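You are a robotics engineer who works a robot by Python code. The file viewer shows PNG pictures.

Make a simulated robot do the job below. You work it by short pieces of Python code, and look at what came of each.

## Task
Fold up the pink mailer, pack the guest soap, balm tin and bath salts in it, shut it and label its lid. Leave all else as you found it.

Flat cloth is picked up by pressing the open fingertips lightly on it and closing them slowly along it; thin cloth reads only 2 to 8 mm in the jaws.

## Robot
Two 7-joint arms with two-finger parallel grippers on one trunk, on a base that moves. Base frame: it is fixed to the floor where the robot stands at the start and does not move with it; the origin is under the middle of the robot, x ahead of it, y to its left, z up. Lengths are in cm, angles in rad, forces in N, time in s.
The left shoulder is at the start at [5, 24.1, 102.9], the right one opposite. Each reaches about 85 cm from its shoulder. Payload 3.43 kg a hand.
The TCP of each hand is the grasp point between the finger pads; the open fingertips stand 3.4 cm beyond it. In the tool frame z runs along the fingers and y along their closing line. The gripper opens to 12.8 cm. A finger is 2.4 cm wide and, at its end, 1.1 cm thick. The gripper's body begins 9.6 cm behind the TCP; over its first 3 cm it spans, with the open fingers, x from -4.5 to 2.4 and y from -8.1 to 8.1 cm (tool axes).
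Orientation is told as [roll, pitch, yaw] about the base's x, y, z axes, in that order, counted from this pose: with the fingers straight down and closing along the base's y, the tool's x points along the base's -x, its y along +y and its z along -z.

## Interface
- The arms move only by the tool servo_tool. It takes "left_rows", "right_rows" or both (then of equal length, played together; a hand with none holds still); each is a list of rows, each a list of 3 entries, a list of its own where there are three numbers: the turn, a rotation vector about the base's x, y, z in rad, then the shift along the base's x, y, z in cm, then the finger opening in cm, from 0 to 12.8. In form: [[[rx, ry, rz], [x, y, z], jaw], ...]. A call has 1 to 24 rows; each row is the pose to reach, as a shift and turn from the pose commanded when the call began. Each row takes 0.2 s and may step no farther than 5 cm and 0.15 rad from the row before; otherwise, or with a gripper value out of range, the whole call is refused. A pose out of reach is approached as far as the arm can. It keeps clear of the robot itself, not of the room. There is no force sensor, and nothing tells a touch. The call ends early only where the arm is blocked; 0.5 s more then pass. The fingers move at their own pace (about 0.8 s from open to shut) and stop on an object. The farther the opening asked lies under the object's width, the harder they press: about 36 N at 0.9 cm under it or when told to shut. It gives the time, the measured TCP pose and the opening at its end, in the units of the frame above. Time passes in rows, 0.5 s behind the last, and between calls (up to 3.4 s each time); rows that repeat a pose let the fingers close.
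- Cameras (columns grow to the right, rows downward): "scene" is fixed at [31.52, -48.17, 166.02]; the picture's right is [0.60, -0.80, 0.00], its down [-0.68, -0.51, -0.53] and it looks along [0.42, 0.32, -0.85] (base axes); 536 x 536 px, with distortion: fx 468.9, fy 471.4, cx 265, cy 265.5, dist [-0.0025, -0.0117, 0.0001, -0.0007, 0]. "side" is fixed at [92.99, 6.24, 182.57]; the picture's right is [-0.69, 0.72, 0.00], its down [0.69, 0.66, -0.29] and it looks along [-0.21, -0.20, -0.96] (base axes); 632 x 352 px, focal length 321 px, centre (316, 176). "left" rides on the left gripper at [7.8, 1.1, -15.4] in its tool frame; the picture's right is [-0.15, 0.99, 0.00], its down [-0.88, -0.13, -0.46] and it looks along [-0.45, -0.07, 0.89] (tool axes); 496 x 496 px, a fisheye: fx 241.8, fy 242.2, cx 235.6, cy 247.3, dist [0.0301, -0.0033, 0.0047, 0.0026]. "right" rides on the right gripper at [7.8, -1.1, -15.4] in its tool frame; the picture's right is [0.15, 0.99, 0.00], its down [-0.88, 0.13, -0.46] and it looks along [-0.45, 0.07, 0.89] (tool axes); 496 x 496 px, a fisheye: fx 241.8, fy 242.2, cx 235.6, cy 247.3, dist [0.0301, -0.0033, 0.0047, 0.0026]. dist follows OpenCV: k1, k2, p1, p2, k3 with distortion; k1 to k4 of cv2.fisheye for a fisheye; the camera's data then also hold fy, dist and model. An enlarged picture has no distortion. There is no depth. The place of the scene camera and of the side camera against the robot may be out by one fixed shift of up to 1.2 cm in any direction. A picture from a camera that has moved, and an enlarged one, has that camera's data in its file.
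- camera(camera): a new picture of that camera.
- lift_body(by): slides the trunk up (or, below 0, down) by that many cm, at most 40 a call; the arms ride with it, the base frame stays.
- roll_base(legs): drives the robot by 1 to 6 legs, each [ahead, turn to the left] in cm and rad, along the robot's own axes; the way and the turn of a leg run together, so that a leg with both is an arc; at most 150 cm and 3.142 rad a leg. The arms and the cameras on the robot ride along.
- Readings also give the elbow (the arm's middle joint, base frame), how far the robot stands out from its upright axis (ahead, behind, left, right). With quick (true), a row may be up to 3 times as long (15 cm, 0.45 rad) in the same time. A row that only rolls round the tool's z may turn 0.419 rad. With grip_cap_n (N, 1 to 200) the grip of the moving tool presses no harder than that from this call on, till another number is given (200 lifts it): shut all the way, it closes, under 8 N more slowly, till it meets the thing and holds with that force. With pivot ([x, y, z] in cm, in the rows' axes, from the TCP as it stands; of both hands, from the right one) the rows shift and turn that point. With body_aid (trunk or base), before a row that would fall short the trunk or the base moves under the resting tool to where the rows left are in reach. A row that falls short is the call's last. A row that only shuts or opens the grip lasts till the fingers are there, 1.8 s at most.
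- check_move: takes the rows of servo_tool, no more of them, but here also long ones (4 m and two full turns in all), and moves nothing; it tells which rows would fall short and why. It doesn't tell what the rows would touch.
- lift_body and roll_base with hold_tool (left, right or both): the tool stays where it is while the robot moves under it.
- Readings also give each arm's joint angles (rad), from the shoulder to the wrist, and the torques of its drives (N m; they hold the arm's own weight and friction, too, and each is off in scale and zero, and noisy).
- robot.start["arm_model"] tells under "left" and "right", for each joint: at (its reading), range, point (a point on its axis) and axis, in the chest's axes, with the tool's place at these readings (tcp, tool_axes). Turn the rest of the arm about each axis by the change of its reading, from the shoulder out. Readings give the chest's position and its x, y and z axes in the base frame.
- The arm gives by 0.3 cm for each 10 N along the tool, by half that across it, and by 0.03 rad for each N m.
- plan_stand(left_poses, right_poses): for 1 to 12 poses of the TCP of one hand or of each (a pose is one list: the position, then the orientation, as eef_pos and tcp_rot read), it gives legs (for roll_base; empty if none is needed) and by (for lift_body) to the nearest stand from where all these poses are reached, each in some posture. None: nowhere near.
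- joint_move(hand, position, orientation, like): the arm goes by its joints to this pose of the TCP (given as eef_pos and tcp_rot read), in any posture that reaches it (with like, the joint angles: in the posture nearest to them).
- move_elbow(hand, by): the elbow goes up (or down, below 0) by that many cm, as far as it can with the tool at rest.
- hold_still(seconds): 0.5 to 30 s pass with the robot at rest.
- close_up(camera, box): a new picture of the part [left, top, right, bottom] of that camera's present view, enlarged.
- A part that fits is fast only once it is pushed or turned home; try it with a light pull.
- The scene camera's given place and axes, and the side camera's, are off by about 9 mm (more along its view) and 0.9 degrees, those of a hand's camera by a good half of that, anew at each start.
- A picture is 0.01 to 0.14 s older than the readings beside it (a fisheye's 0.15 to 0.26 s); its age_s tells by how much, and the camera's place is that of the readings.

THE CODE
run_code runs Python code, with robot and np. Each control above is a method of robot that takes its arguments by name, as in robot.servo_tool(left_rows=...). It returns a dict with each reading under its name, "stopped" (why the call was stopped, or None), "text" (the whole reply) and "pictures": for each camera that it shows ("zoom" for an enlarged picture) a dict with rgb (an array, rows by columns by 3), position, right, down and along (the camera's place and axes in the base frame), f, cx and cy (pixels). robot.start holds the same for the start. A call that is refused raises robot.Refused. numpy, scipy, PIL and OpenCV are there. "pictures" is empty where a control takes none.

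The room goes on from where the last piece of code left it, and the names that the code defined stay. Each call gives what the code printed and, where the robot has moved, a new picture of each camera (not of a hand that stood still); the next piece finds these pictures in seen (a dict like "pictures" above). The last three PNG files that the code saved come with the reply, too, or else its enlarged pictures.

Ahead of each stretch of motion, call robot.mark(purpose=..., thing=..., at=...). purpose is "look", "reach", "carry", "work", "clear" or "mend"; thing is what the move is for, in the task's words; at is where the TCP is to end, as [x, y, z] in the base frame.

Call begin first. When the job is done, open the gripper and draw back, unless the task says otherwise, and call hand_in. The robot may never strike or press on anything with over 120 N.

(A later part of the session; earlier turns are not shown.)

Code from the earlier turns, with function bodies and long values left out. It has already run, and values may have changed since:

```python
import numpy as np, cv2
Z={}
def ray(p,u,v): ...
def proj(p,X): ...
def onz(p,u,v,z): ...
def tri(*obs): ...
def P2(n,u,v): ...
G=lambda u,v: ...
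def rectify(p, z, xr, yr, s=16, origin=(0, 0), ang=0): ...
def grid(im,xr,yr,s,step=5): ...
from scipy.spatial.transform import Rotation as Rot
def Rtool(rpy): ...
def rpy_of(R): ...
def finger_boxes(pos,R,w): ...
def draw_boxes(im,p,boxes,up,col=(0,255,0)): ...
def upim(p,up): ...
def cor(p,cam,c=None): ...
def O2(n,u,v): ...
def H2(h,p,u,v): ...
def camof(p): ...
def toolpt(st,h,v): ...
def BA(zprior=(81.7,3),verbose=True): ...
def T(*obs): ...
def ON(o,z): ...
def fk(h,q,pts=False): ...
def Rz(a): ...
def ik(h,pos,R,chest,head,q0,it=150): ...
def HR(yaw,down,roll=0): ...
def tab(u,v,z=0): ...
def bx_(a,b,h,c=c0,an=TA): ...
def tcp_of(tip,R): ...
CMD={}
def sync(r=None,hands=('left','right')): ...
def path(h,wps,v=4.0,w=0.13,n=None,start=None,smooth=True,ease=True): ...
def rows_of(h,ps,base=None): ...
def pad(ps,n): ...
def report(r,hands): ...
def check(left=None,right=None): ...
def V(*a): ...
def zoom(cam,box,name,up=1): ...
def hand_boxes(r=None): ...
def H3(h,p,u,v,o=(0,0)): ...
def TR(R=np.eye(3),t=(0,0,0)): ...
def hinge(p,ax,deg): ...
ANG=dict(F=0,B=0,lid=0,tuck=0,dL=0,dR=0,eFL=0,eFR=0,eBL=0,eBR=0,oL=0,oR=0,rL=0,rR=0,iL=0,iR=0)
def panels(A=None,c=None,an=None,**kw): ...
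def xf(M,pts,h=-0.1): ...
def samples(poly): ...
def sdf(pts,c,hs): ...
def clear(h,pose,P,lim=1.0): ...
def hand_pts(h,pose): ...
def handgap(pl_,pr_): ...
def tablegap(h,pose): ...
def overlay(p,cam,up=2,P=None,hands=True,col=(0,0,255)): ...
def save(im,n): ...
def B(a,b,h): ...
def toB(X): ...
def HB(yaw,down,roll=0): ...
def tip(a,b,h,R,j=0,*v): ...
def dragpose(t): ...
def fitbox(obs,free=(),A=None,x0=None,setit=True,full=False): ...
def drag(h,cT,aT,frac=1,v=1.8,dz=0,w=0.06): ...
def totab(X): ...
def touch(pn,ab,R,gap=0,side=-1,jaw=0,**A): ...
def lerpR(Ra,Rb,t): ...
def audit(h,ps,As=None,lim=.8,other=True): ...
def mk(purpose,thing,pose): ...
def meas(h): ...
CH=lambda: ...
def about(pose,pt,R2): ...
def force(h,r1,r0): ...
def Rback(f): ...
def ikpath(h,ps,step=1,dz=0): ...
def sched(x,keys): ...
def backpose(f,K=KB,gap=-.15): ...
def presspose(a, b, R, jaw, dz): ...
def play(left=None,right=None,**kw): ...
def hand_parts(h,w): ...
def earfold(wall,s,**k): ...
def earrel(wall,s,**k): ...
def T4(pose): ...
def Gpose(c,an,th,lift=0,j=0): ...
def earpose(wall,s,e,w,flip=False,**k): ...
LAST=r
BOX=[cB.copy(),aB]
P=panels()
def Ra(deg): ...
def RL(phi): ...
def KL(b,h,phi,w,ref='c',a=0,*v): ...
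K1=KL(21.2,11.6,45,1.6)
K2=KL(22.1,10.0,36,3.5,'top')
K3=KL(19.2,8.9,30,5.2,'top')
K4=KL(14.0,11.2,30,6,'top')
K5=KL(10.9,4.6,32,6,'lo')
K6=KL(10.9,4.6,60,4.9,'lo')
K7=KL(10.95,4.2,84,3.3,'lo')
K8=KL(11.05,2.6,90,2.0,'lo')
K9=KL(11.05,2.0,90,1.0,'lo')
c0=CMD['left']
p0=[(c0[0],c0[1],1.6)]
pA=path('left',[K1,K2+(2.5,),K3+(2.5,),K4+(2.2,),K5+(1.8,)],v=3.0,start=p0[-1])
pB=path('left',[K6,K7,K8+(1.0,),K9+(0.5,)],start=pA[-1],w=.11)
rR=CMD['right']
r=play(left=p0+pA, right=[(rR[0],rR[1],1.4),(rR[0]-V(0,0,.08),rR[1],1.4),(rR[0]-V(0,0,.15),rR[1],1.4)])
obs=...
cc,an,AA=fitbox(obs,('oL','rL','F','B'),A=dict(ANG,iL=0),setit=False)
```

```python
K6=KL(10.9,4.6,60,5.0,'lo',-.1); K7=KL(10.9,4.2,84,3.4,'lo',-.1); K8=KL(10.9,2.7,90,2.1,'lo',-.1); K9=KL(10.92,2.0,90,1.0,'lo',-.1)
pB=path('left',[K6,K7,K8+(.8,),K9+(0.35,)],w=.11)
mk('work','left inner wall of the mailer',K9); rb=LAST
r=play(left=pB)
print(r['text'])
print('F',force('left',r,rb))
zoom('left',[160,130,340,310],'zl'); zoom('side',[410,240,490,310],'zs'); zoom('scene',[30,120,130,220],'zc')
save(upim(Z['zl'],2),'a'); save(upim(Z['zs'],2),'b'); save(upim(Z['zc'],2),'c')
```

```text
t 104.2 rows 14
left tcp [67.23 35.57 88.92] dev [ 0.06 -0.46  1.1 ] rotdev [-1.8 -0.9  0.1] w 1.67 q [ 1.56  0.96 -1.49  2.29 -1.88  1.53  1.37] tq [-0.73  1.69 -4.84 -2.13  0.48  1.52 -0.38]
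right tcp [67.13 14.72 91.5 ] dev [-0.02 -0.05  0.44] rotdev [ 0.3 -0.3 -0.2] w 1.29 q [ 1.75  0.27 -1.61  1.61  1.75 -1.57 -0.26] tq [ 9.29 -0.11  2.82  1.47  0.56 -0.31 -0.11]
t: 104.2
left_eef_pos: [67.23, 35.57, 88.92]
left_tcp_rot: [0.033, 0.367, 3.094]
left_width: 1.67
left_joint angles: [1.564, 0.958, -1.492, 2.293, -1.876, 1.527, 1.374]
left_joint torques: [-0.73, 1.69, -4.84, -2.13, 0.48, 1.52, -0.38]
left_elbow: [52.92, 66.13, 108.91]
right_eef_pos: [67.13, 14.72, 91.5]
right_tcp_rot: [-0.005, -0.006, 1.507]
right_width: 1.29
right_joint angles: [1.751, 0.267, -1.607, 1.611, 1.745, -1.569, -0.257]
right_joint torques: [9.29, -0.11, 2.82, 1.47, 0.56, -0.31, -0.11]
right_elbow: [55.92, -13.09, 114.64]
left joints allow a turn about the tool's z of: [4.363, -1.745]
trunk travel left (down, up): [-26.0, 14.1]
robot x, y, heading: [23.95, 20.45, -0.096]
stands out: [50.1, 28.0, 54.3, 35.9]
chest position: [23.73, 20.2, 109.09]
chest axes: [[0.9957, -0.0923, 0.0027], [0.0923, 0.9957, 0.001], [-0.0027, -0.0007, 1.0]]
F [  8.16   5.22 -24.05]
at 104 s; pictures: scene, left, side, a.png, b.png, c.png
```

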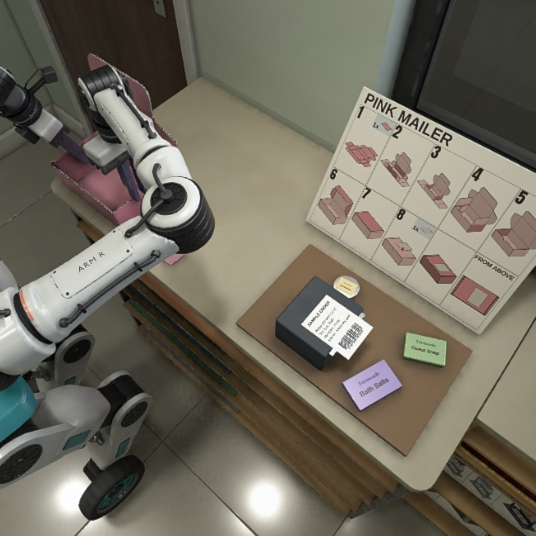

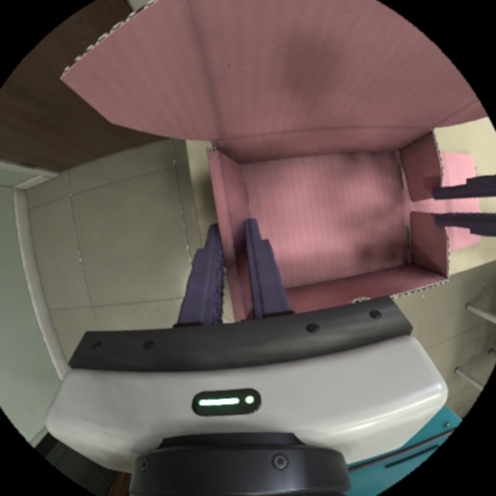

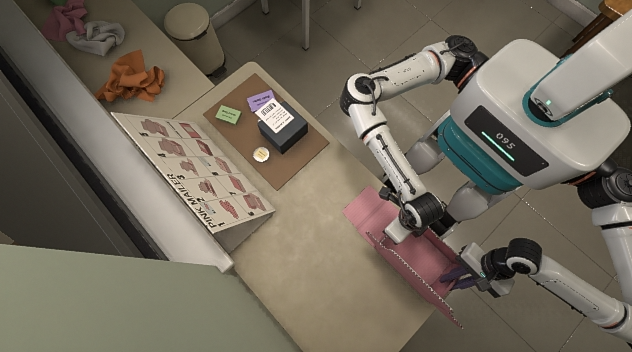

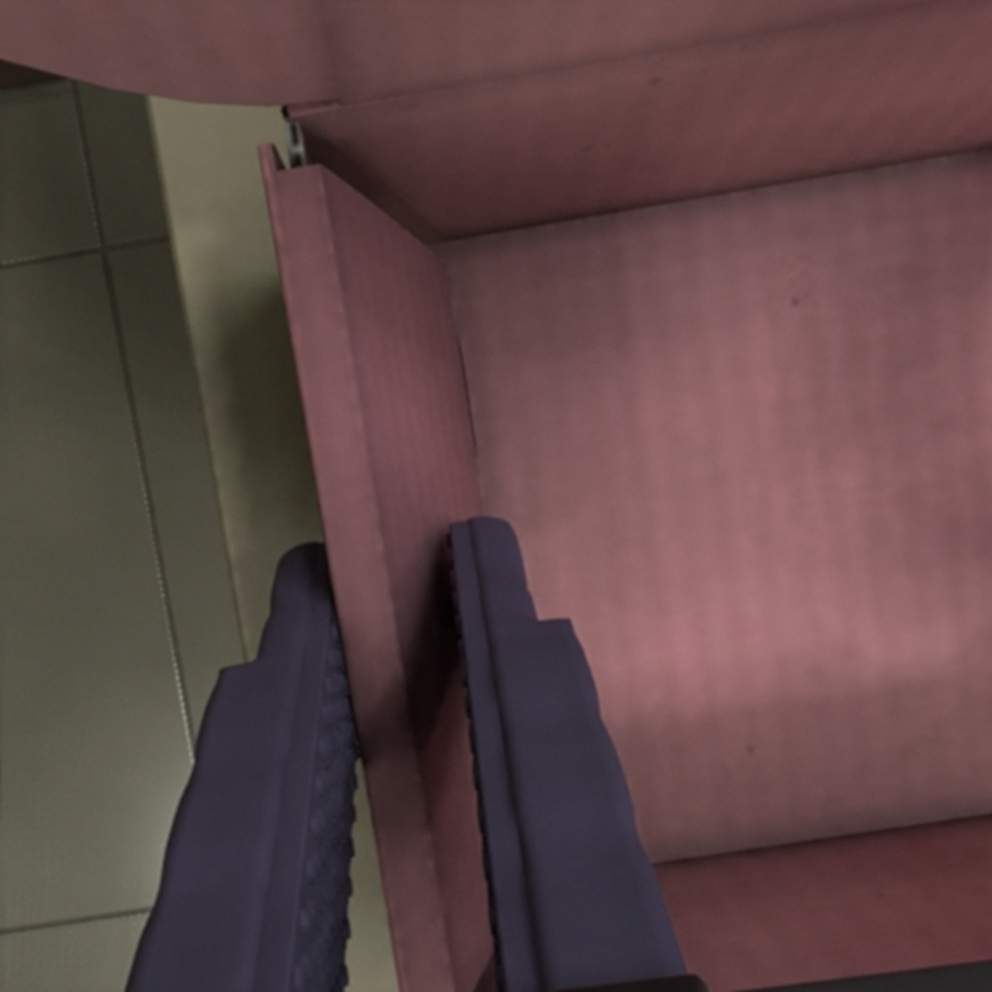

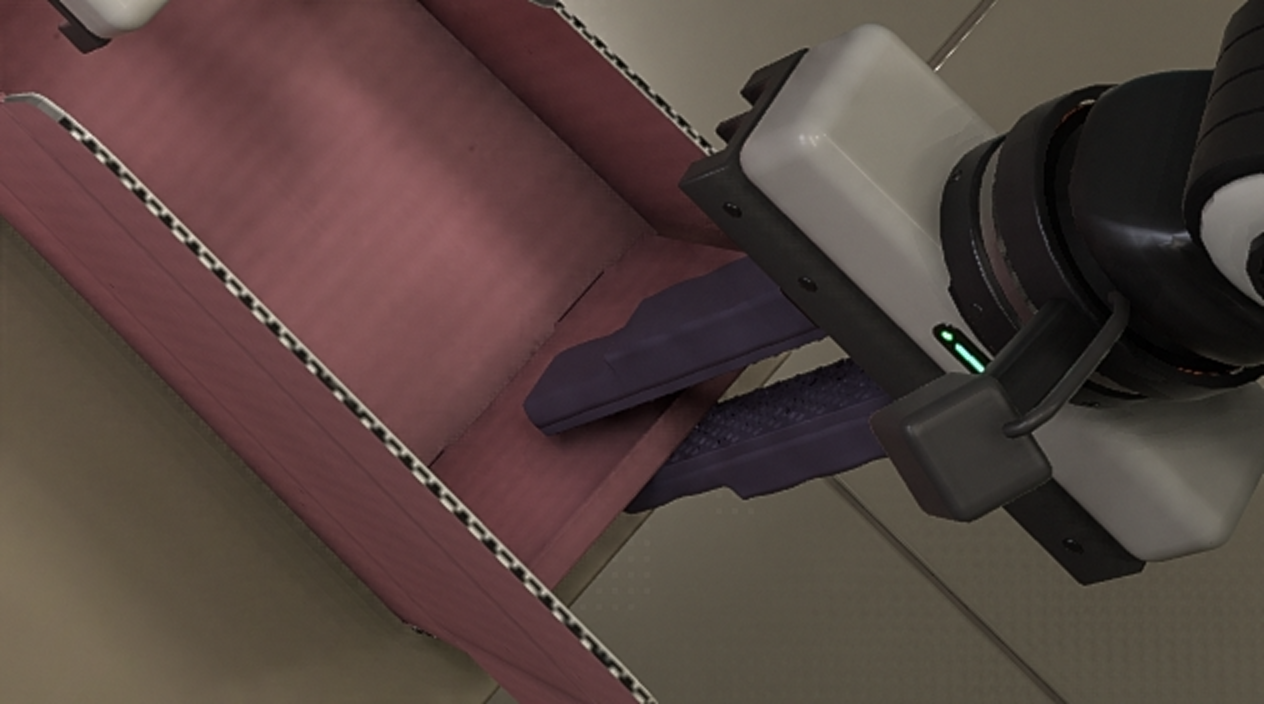

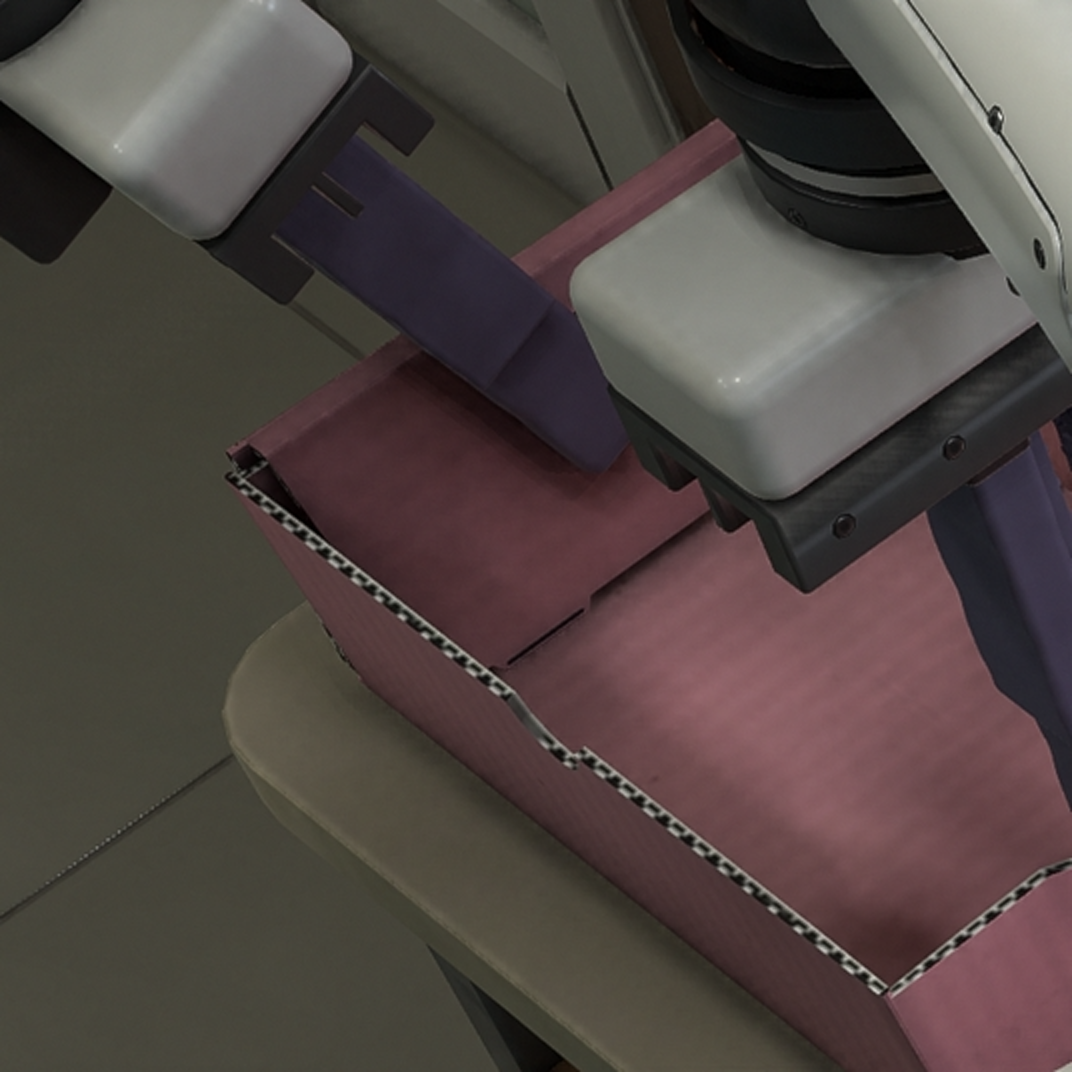

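```python
m=meas('left'); print(m)
for s in (1,-1):
    for x in (1,-1): print(s,x,toB(m[0]+m[1]@V(x*1.0,s*m[2]/2,3.4)))
zoom('scene',[66,168,102,190],'zc2'); zoom('side',[428,252,462,276],'zs2'); zoom('left',[205,140,275,230],'zl2')
save(upim(Z['zl2'],2),'a'); save(upim(Z['zs2'],2),'b'); save(upim(Z['zc2'],2),'c')
```

```text
(array([67.23, 35.57, 88.92]), array([[ 0.93, -0.06,  0.36],
       [-0.04, -1.  , -0.05],
       [ 0.36,  0.03, -0.93]]), 1.67)
1 1 [0.98 9.05 3.85]
1 -1 [-0.89  9.02  3.13]
-1 1 [ 0.98 10.72  3.8 ]
-1 -1 [-0.89 10.69  3.08]
at 104 s; pictures: a.png, b.png, c.png
```

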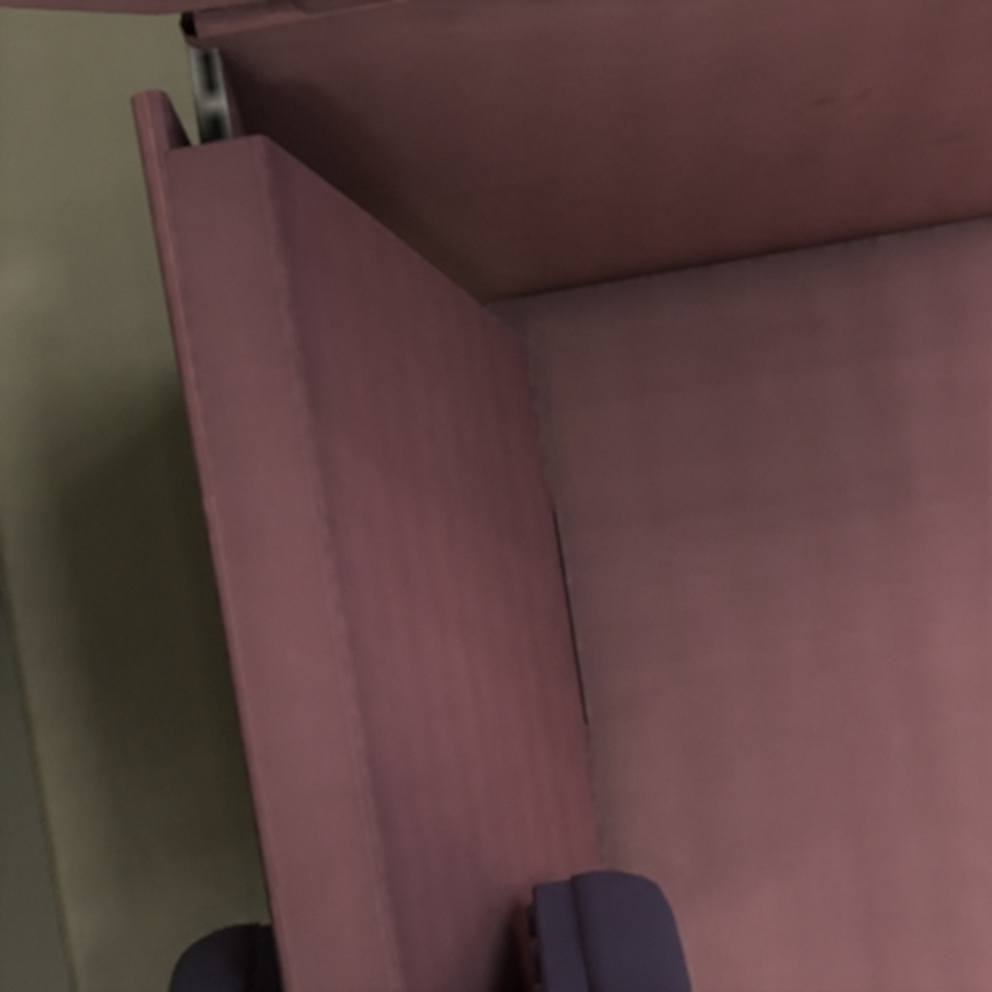

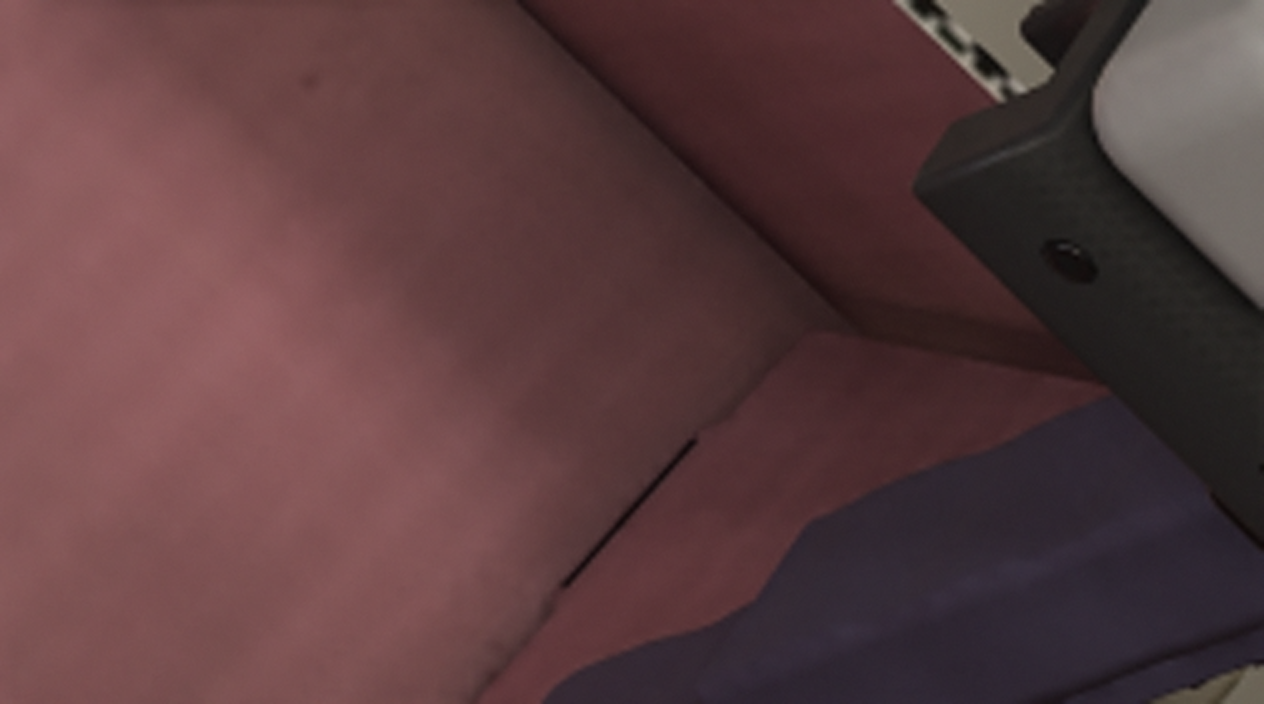

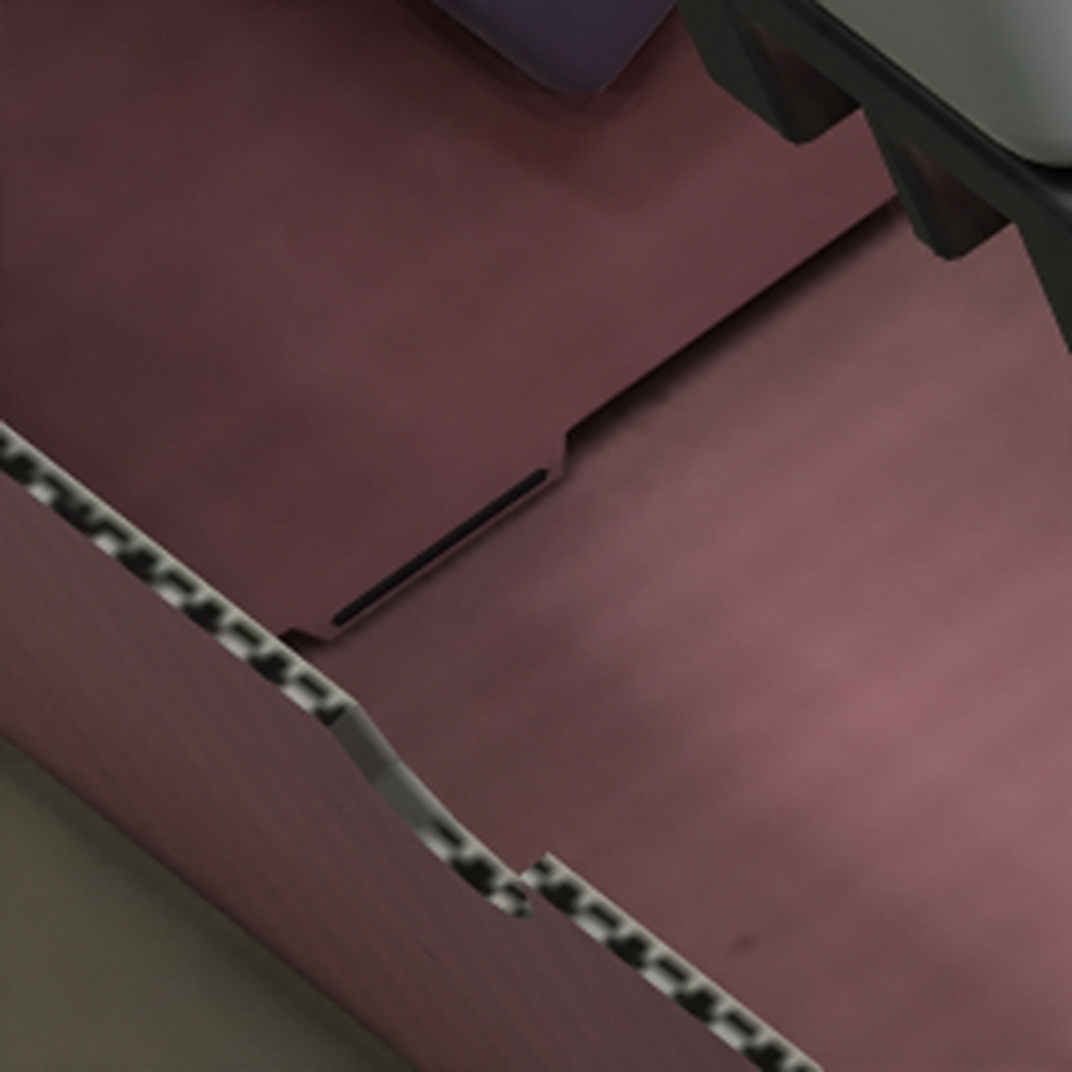

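```python
ANG.update(oL=90,rL=90,iL=78,F=88,B=84)
print('tab', toB(T(O2('zc2',337,622),O2('zs2',697,440))), toB(T(O2('zc2',545,473),O2('zs2',566,586))))
obs=[('iL',(-2.5,25.4,-.2),O2('zc2',563,470)),('iL',(-4.7,25.4,-.2),O2('zc2',328,641)),('iL',(-2.3,25.05,-.2),O2('zc2',568,432)),('iL',(-6.3,25.05,-.2),O2('zs2',812,332)),
('iL',(6.3,25.05,-.2),O2('zl2',525,330)),('rL',(6.65,18.3,-.2),O2('zl2',258,135)),('rL',(6.65,17.65,-.2),O2('zl2',172,148)),('oL',(7,17.65,-.1),O2('zl2',148,95)),
('oL',(-7,17.65,-.1),O2('zc',230,452)),('F',(-13.8,10.5,-.1),O2('zc',229,478)),('F',(-13.8,-10.5,-.1),O2('zc',888,993)),('B',(13.85,10.5,-.1),O2('zl2',187,24)),('base',(6.9,-10.5),('left',seen['left'],399,151)),('base',(-6.9,-10.5),('left',seen['left'],411,264))]
cc,an,AA=fitbox(obs,('oL','rL','iL','F','B'),setit=False)
P=panels(AA,cc,an); 
Bold=[BOX[0].copy(),BOX[1]]
print([toB(x) for x in xf(P['iL'][0],[(0,25.4),(0,18.3)],-.1)], [toB(x) for x in xf(P['base'][0],[(0,10.15),(0,10.8)],0)])
save(overlay(Z['zl'],'left',2,P=P),'a'); save(overlay(Z['zc'],'scene',2,P=P),'b')
```

```text
Traceback (most recent call last):
  File "code88", line 2, in <module>
    print('tab', toB(T(O2('zc2',337,622),O2('zs2',697,440))), toB(T(O2('zc2',545,473),O2('zs2',566,586))))
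                 ~~~^^^^^^^^^^^^^^^^^^^^^^^^^^^^^^^^^^^^^^^^
  File "code21", line 88, in toB
    def toB(X): return (np.array(X)-BOX[0])@Rz(BOX[1])
                        ~~~~~~~~^^^
ValueError: setting an array element with a sequence. The requested array has an inhomogeneous shape after 1 dimensions. The detected shape was (2,) + inhomogeneous part.
at 104 s; pictures: none, as the robot has not moved
```

```python
print('tab', toB(T(O2('zc2',337,622),O2('zs2',697,440))[0]), toB(T(O2('zc2',545,473),O2('zs2',566,586))[0]))
obs=[('iL',(-2.5,25.4,-.2),O2('zc2',563,470)),('iL',(-4.7,25.4,-.2),O2('zc2',328,641)),('iL',(-2.3,25.05,-.2),O2('zc2',568,432)),('iL',(-6.3,25.05,-.2),O2('zs2',812,332)),
('iL',(6.3,25.05,-.2),O2('zl2',525,330)),('rL',(6.65,18.3,-.2),O2('zl2',258,135)),('rL',(6.65,17.65,-.2),O2('zl2',172,148)),('oL',(7,17.65,-.1),O2('zl2',148,95)),
('oL',(-7,17.65,-.1),O2('zc',230,452)),('F',(-13.8,10.5,-.1),O2('zc',229,478)),('F',(-13.8,-10.5,-.1),O2('zc',888,993)),('B',(13.85,10.5,-.1),O2('zl2',187,24)),('base',(6.9,-10.5),('left',seen['left'],399,151)),('base',(-6.9,-10.5),('left',seen['left'],411,264))]
cc,an,AA=fitbox(obs,('oL','rL','iL','F','B'),setit=False)
P=panels(AA,cc,an); 
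print([toB(x) for x in xf(P['iL'][0],[(0,25.4),(0,18.3)],-.1)], [toB(x) for x in xf(P['base'][0],[(0,10.15),(0,10.8)],0)])
save(overlay(Z['zl'],'left',2,P=P),'a'); save(overlay(Z['zc'],'scene',2,P=P),'b')
```

```text
tab [-4.84  8.05  0.24] [-2.79  8.08  0.22]
box [67.59 25.35 82.28] yaw -2.83  {'oL': np.float64(88.6), 'rL': np.float64(79.8), 'iL': np.float64(85.6), 'F': np.float64(87.3), 'B': np.float64(86.6)} res [0.15 0.05 0.13 0.11 0.01 0.18 0.14 0.11 0.16 0.11 0.13 0.18 0.16 0.04]
[array([-0.29,  8.17,  0.05]), array([-0.31, 10.12,  6.88])] [array([-0.3 ,  9.94,  0.  ]), array([-0.31, 10.59,  0.  ])]
at 104 s; pictures: a.png, b.png
```

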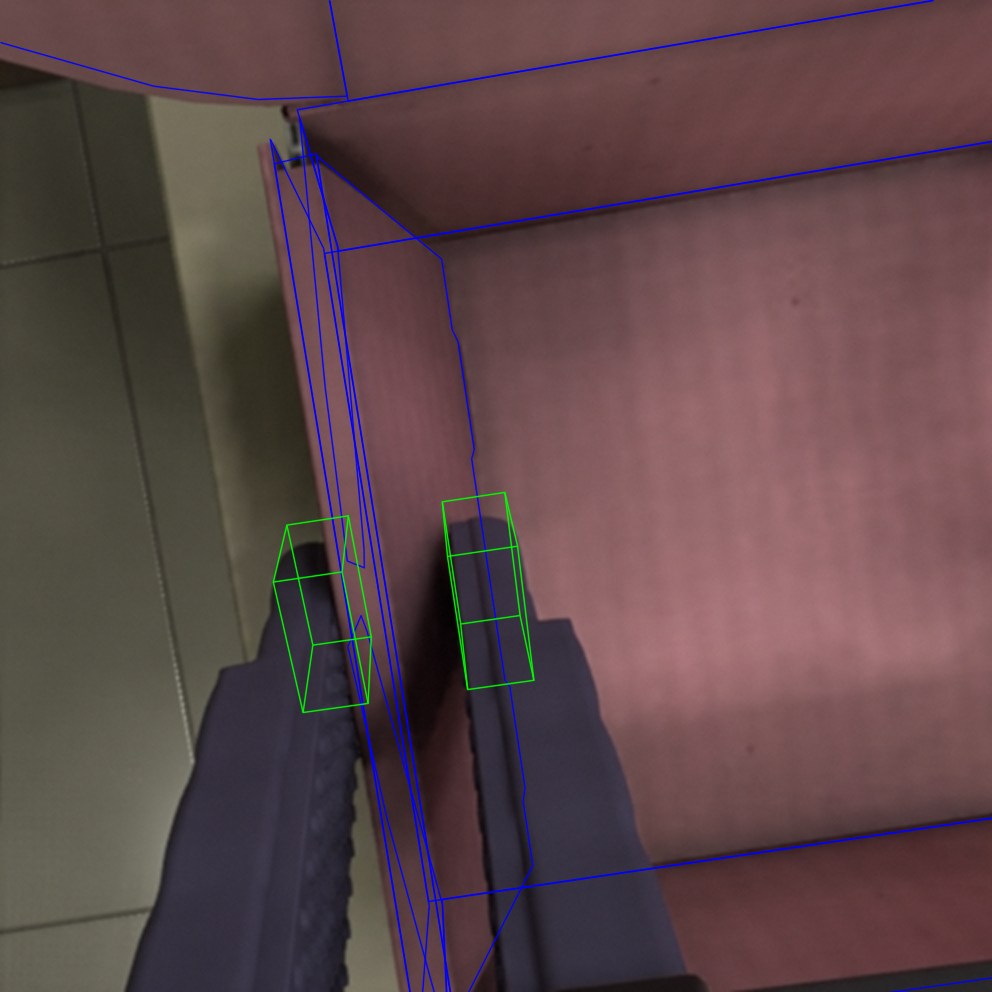

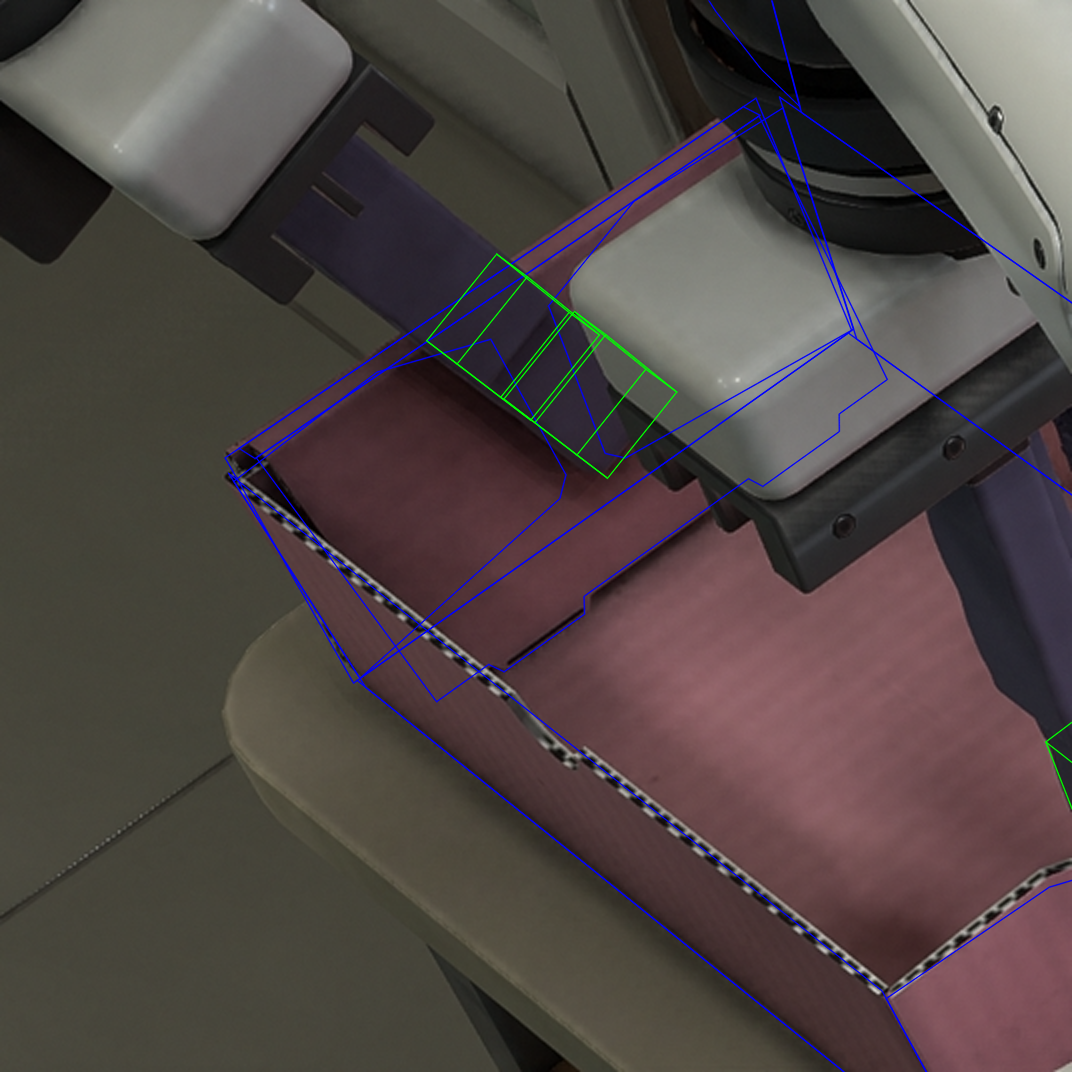

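```python
S=[KL(9.75,3.0,90,2.2,'c',-.2),KL(9.5,2.9,90,2.9,'c',-.2),KL(9.45,2.0,90,2.9,'c',-.25),KL(9.45,1.1,90,2.9,'c',-.3),KL(9.45,0.8,90,2.9,'c',-.3)]
for w,bc,h in [(2.3,9.55,.8),(1.8,9.8,.83),(1.3,10.05,.86),(0.8,10.25,.9),(0.5,10.35,.9),(0.5,10.38,.9)]: S.append(KL(bc,h,90,w,'c',-.3))
mk('mend','left inner wall of the mailer',S[-1])
r=play(left=S)
print(r['text'][:120]); print('F',force('left',r,rb))
m=meas('left')
for s in (1,-1): print(s,toB(m[0]+m[1]@V(-1.0,s*m[2]/2,3.4)))
zoom('left',[160,130,340,310],'zl'); zoom('side',[410,240,490,310],'zs'); zoom('scene',[30,120,130,220],'zc')
save(upim(Z['zl'],2),'a'); save(upim(Z['zs'],2),'b'); save(upim(Z['zc'],2),'c')
```

```text
t 106.7 rows 11
left tcp [67.02 35.94 86.53] dev [ 0.05 -0.06 -0.19] rotdev [-0.1  0.   0. ] w 0.91 q [ 1.54  0.95 -1.55  2.29 -1.93  1.51  1.39] tq [ 7.77  2.75  2.75 -1.11 -0.5   0.71  0.05]
right tcp [67.21 14.75 91.44] dev [ 0.06 -0.02  0.38] rotdev [ 0.3 -0.1 -0.1] w 1.35 q [ 1.75  0.27 -1.61  1.61  1.75 -1.57 -0.26] tq [ 9.48  0.37  2.61  0.51  0.04 -0.03 -0.12]
t: 106.7
left_eef_pos: [67.02, 35.94, 86.53]
left_tcp_rot: [0.002, 0.349, 3.082]
left_width: 0.91
left_joint angles: [1.
F [3.61 4.54 0.44]
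1 [-1.18  9.86  0.71]
-1 [-1.18 10.77  0.71]
at 107 s; pictures: scene, left, side, a.png, b.png, c.png
```

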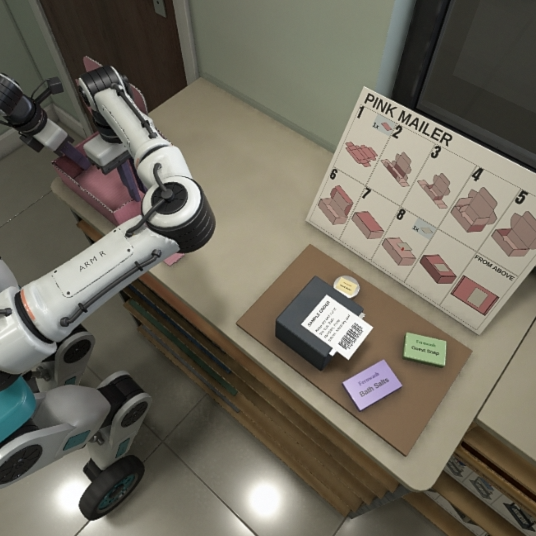

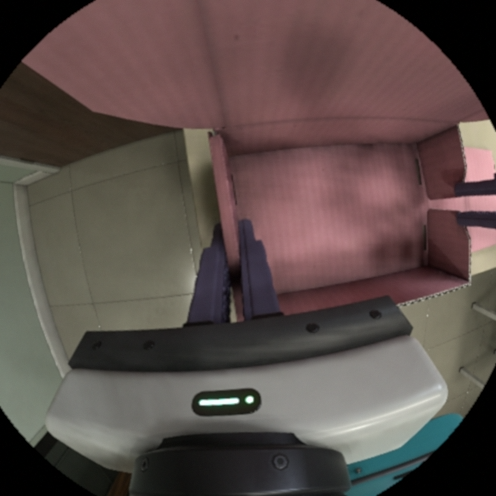

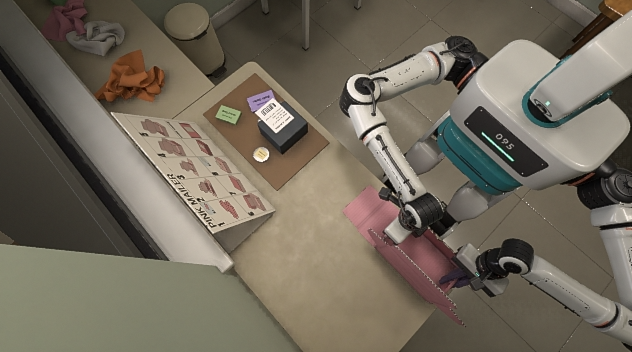

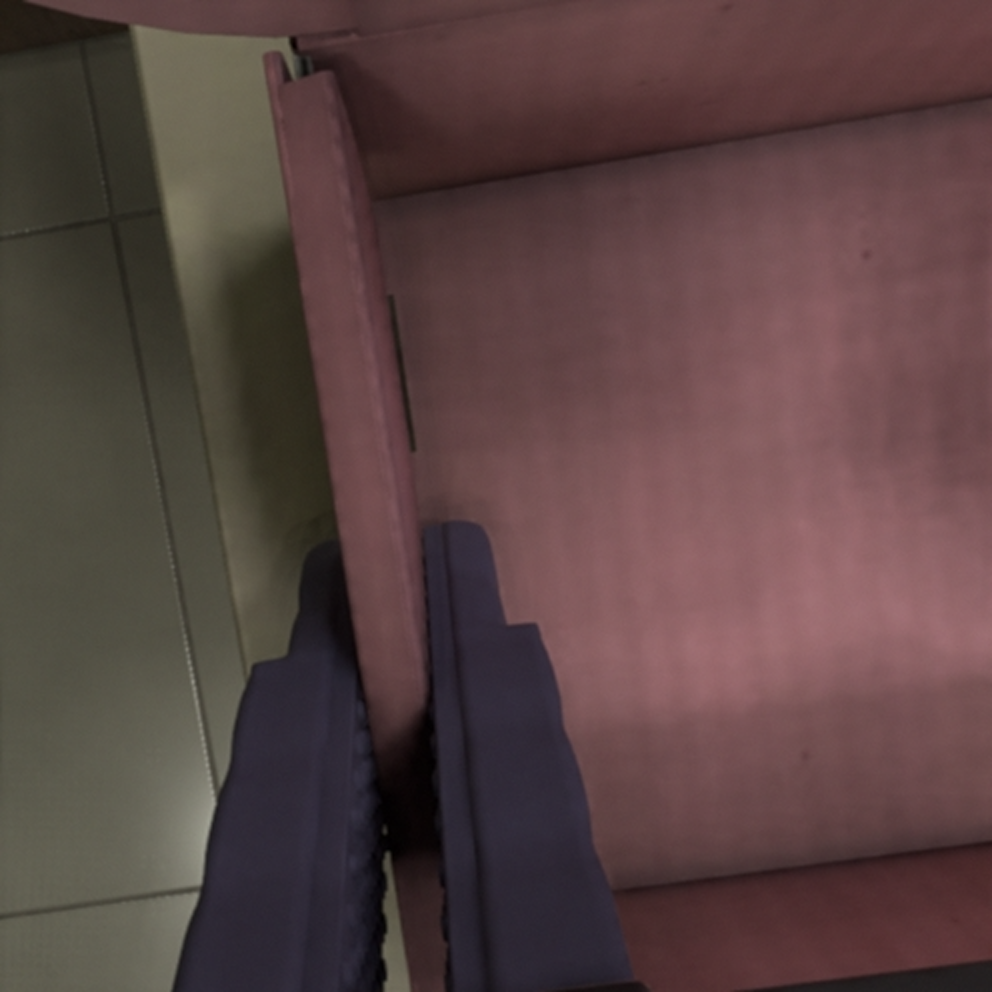

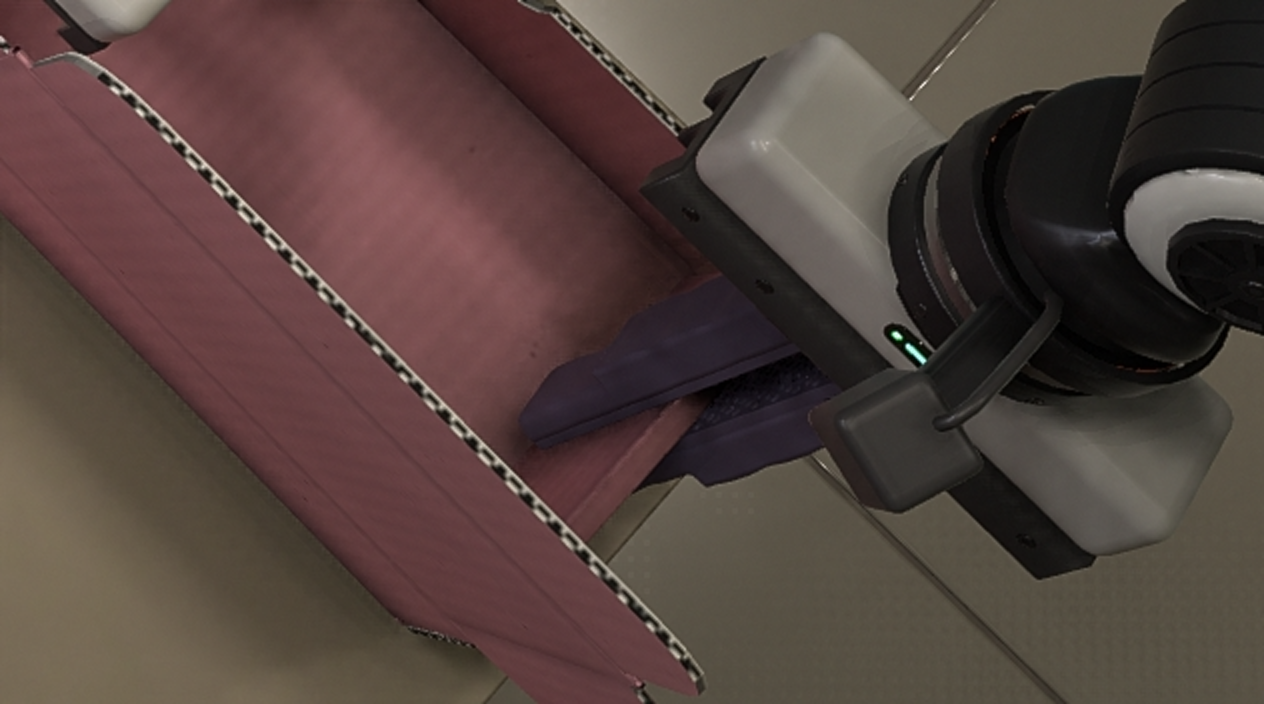

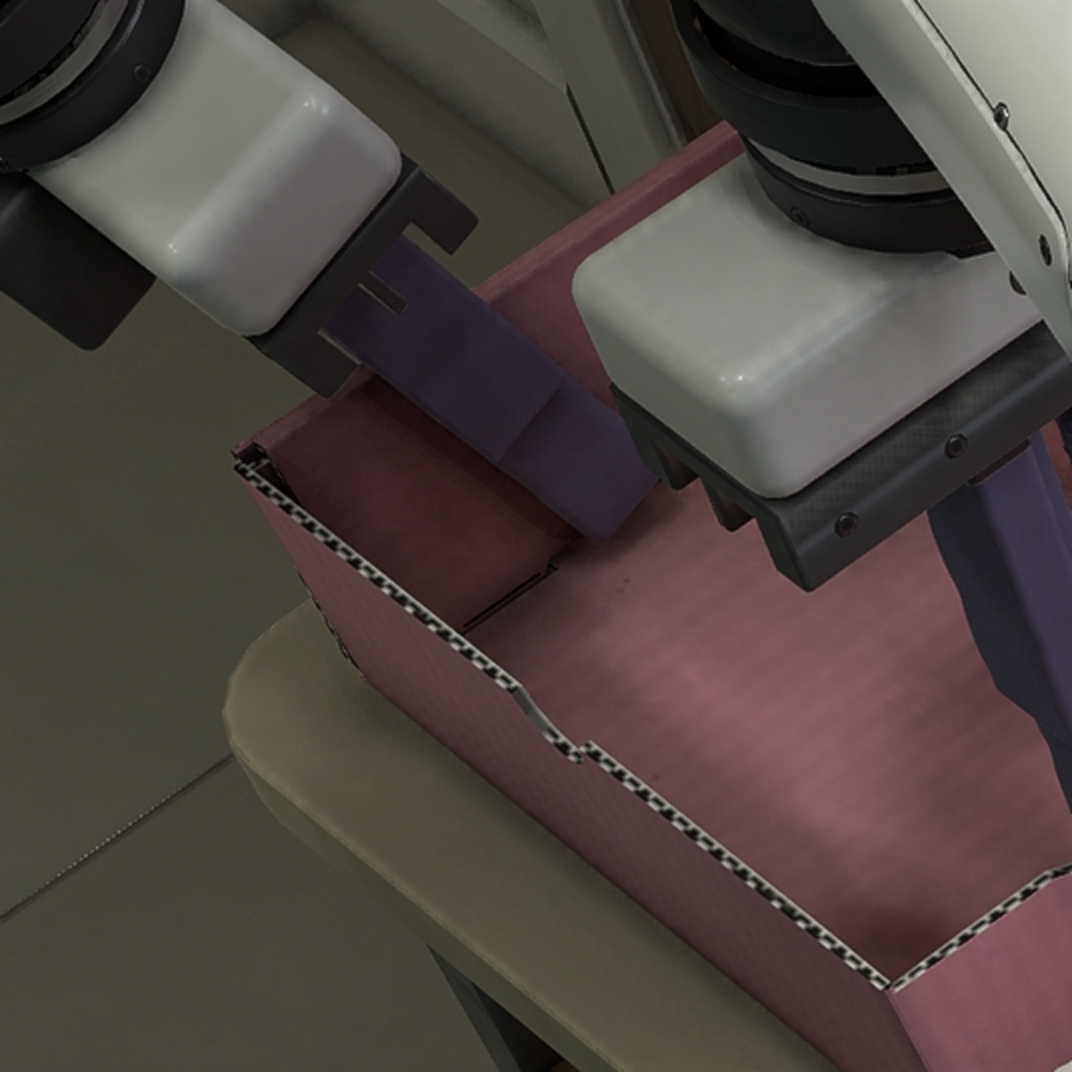

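```python
print(r['text']); print(r.keys())
zoom('scene',[64,164,94,188],'zc2'); zoom('left',[205,125,275,215],'zl2'); zoom('scene',[44,152,74,176],'zc3')
save(upim(Z['zl2'],2),'a'); save(upim(Z['zc3'],2),'b'); save(upim(Z['zc2'],2),'c')
```

```text
t: 106.7
left_eef_pos: [67.02, 35.94, 86.53]
left_tcp_rot: [0.002, 0.349, 3.082]
left_width: 0.91
left_joint angles: [1.539, 0.948, -1.546, 2.293, -1.929, 1.515, 1.388]
left_joint torques: [7.77, 2.75, 2.75, -1.11, -0.5, 0.71, 0.05]
left_elbow: [52.76, 65.9, 108.57]
right_eef_pos: [67.21, 14.75, 91.44]
right_tcp_rot: [-0.002, -0.005, 1.508]
right_width: 1.35
right_joint angles: [1.752, 0.267, -1.606, 1.613, 1.747, -1.571, -0.257]
right_joint torques: [9.48, 0.37, 2.61, 0.51, 0.04, -0.03, -0.12]
right_elbow: [55.92, -13.09, 114.64]
left joints allow a turn about the tool's z of: [4.363, -1.745]
trunk travel left (down, up): [-26.0, 14.1]
robot x, y, heading: [23.95, 20.45, -0.096]
stands out: [50.1, 28.0, 54.0, 35.8]
chest position: [23.92, 20.27, 109.01]
chest axes: [[0.9957, -0.0923, 0.0007], [0.0923, 0.9957, 0.0003], [-0.0007, -0.0003, 1.0]]
dict_keys(['stopped', 'text', 't', 'left_eef_pos', 'left_tcp_rot', 'left_width', 'left_joint angles', 'left_joint torques', 'left_elbow', 'right_eef_pos', 'right_tcp_rot', 'right_width', 'right_joint angles', 'right_joint torques', 'right_elbow', "left joints allow a turn about the tool's z of", 'trunk travel left (down, up)', 'robot x, y, heading', 'stands out', 'chest position', 'chest axes', 'pictures'])
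at 107 s; pictures: a.png, b.png, c.png
```

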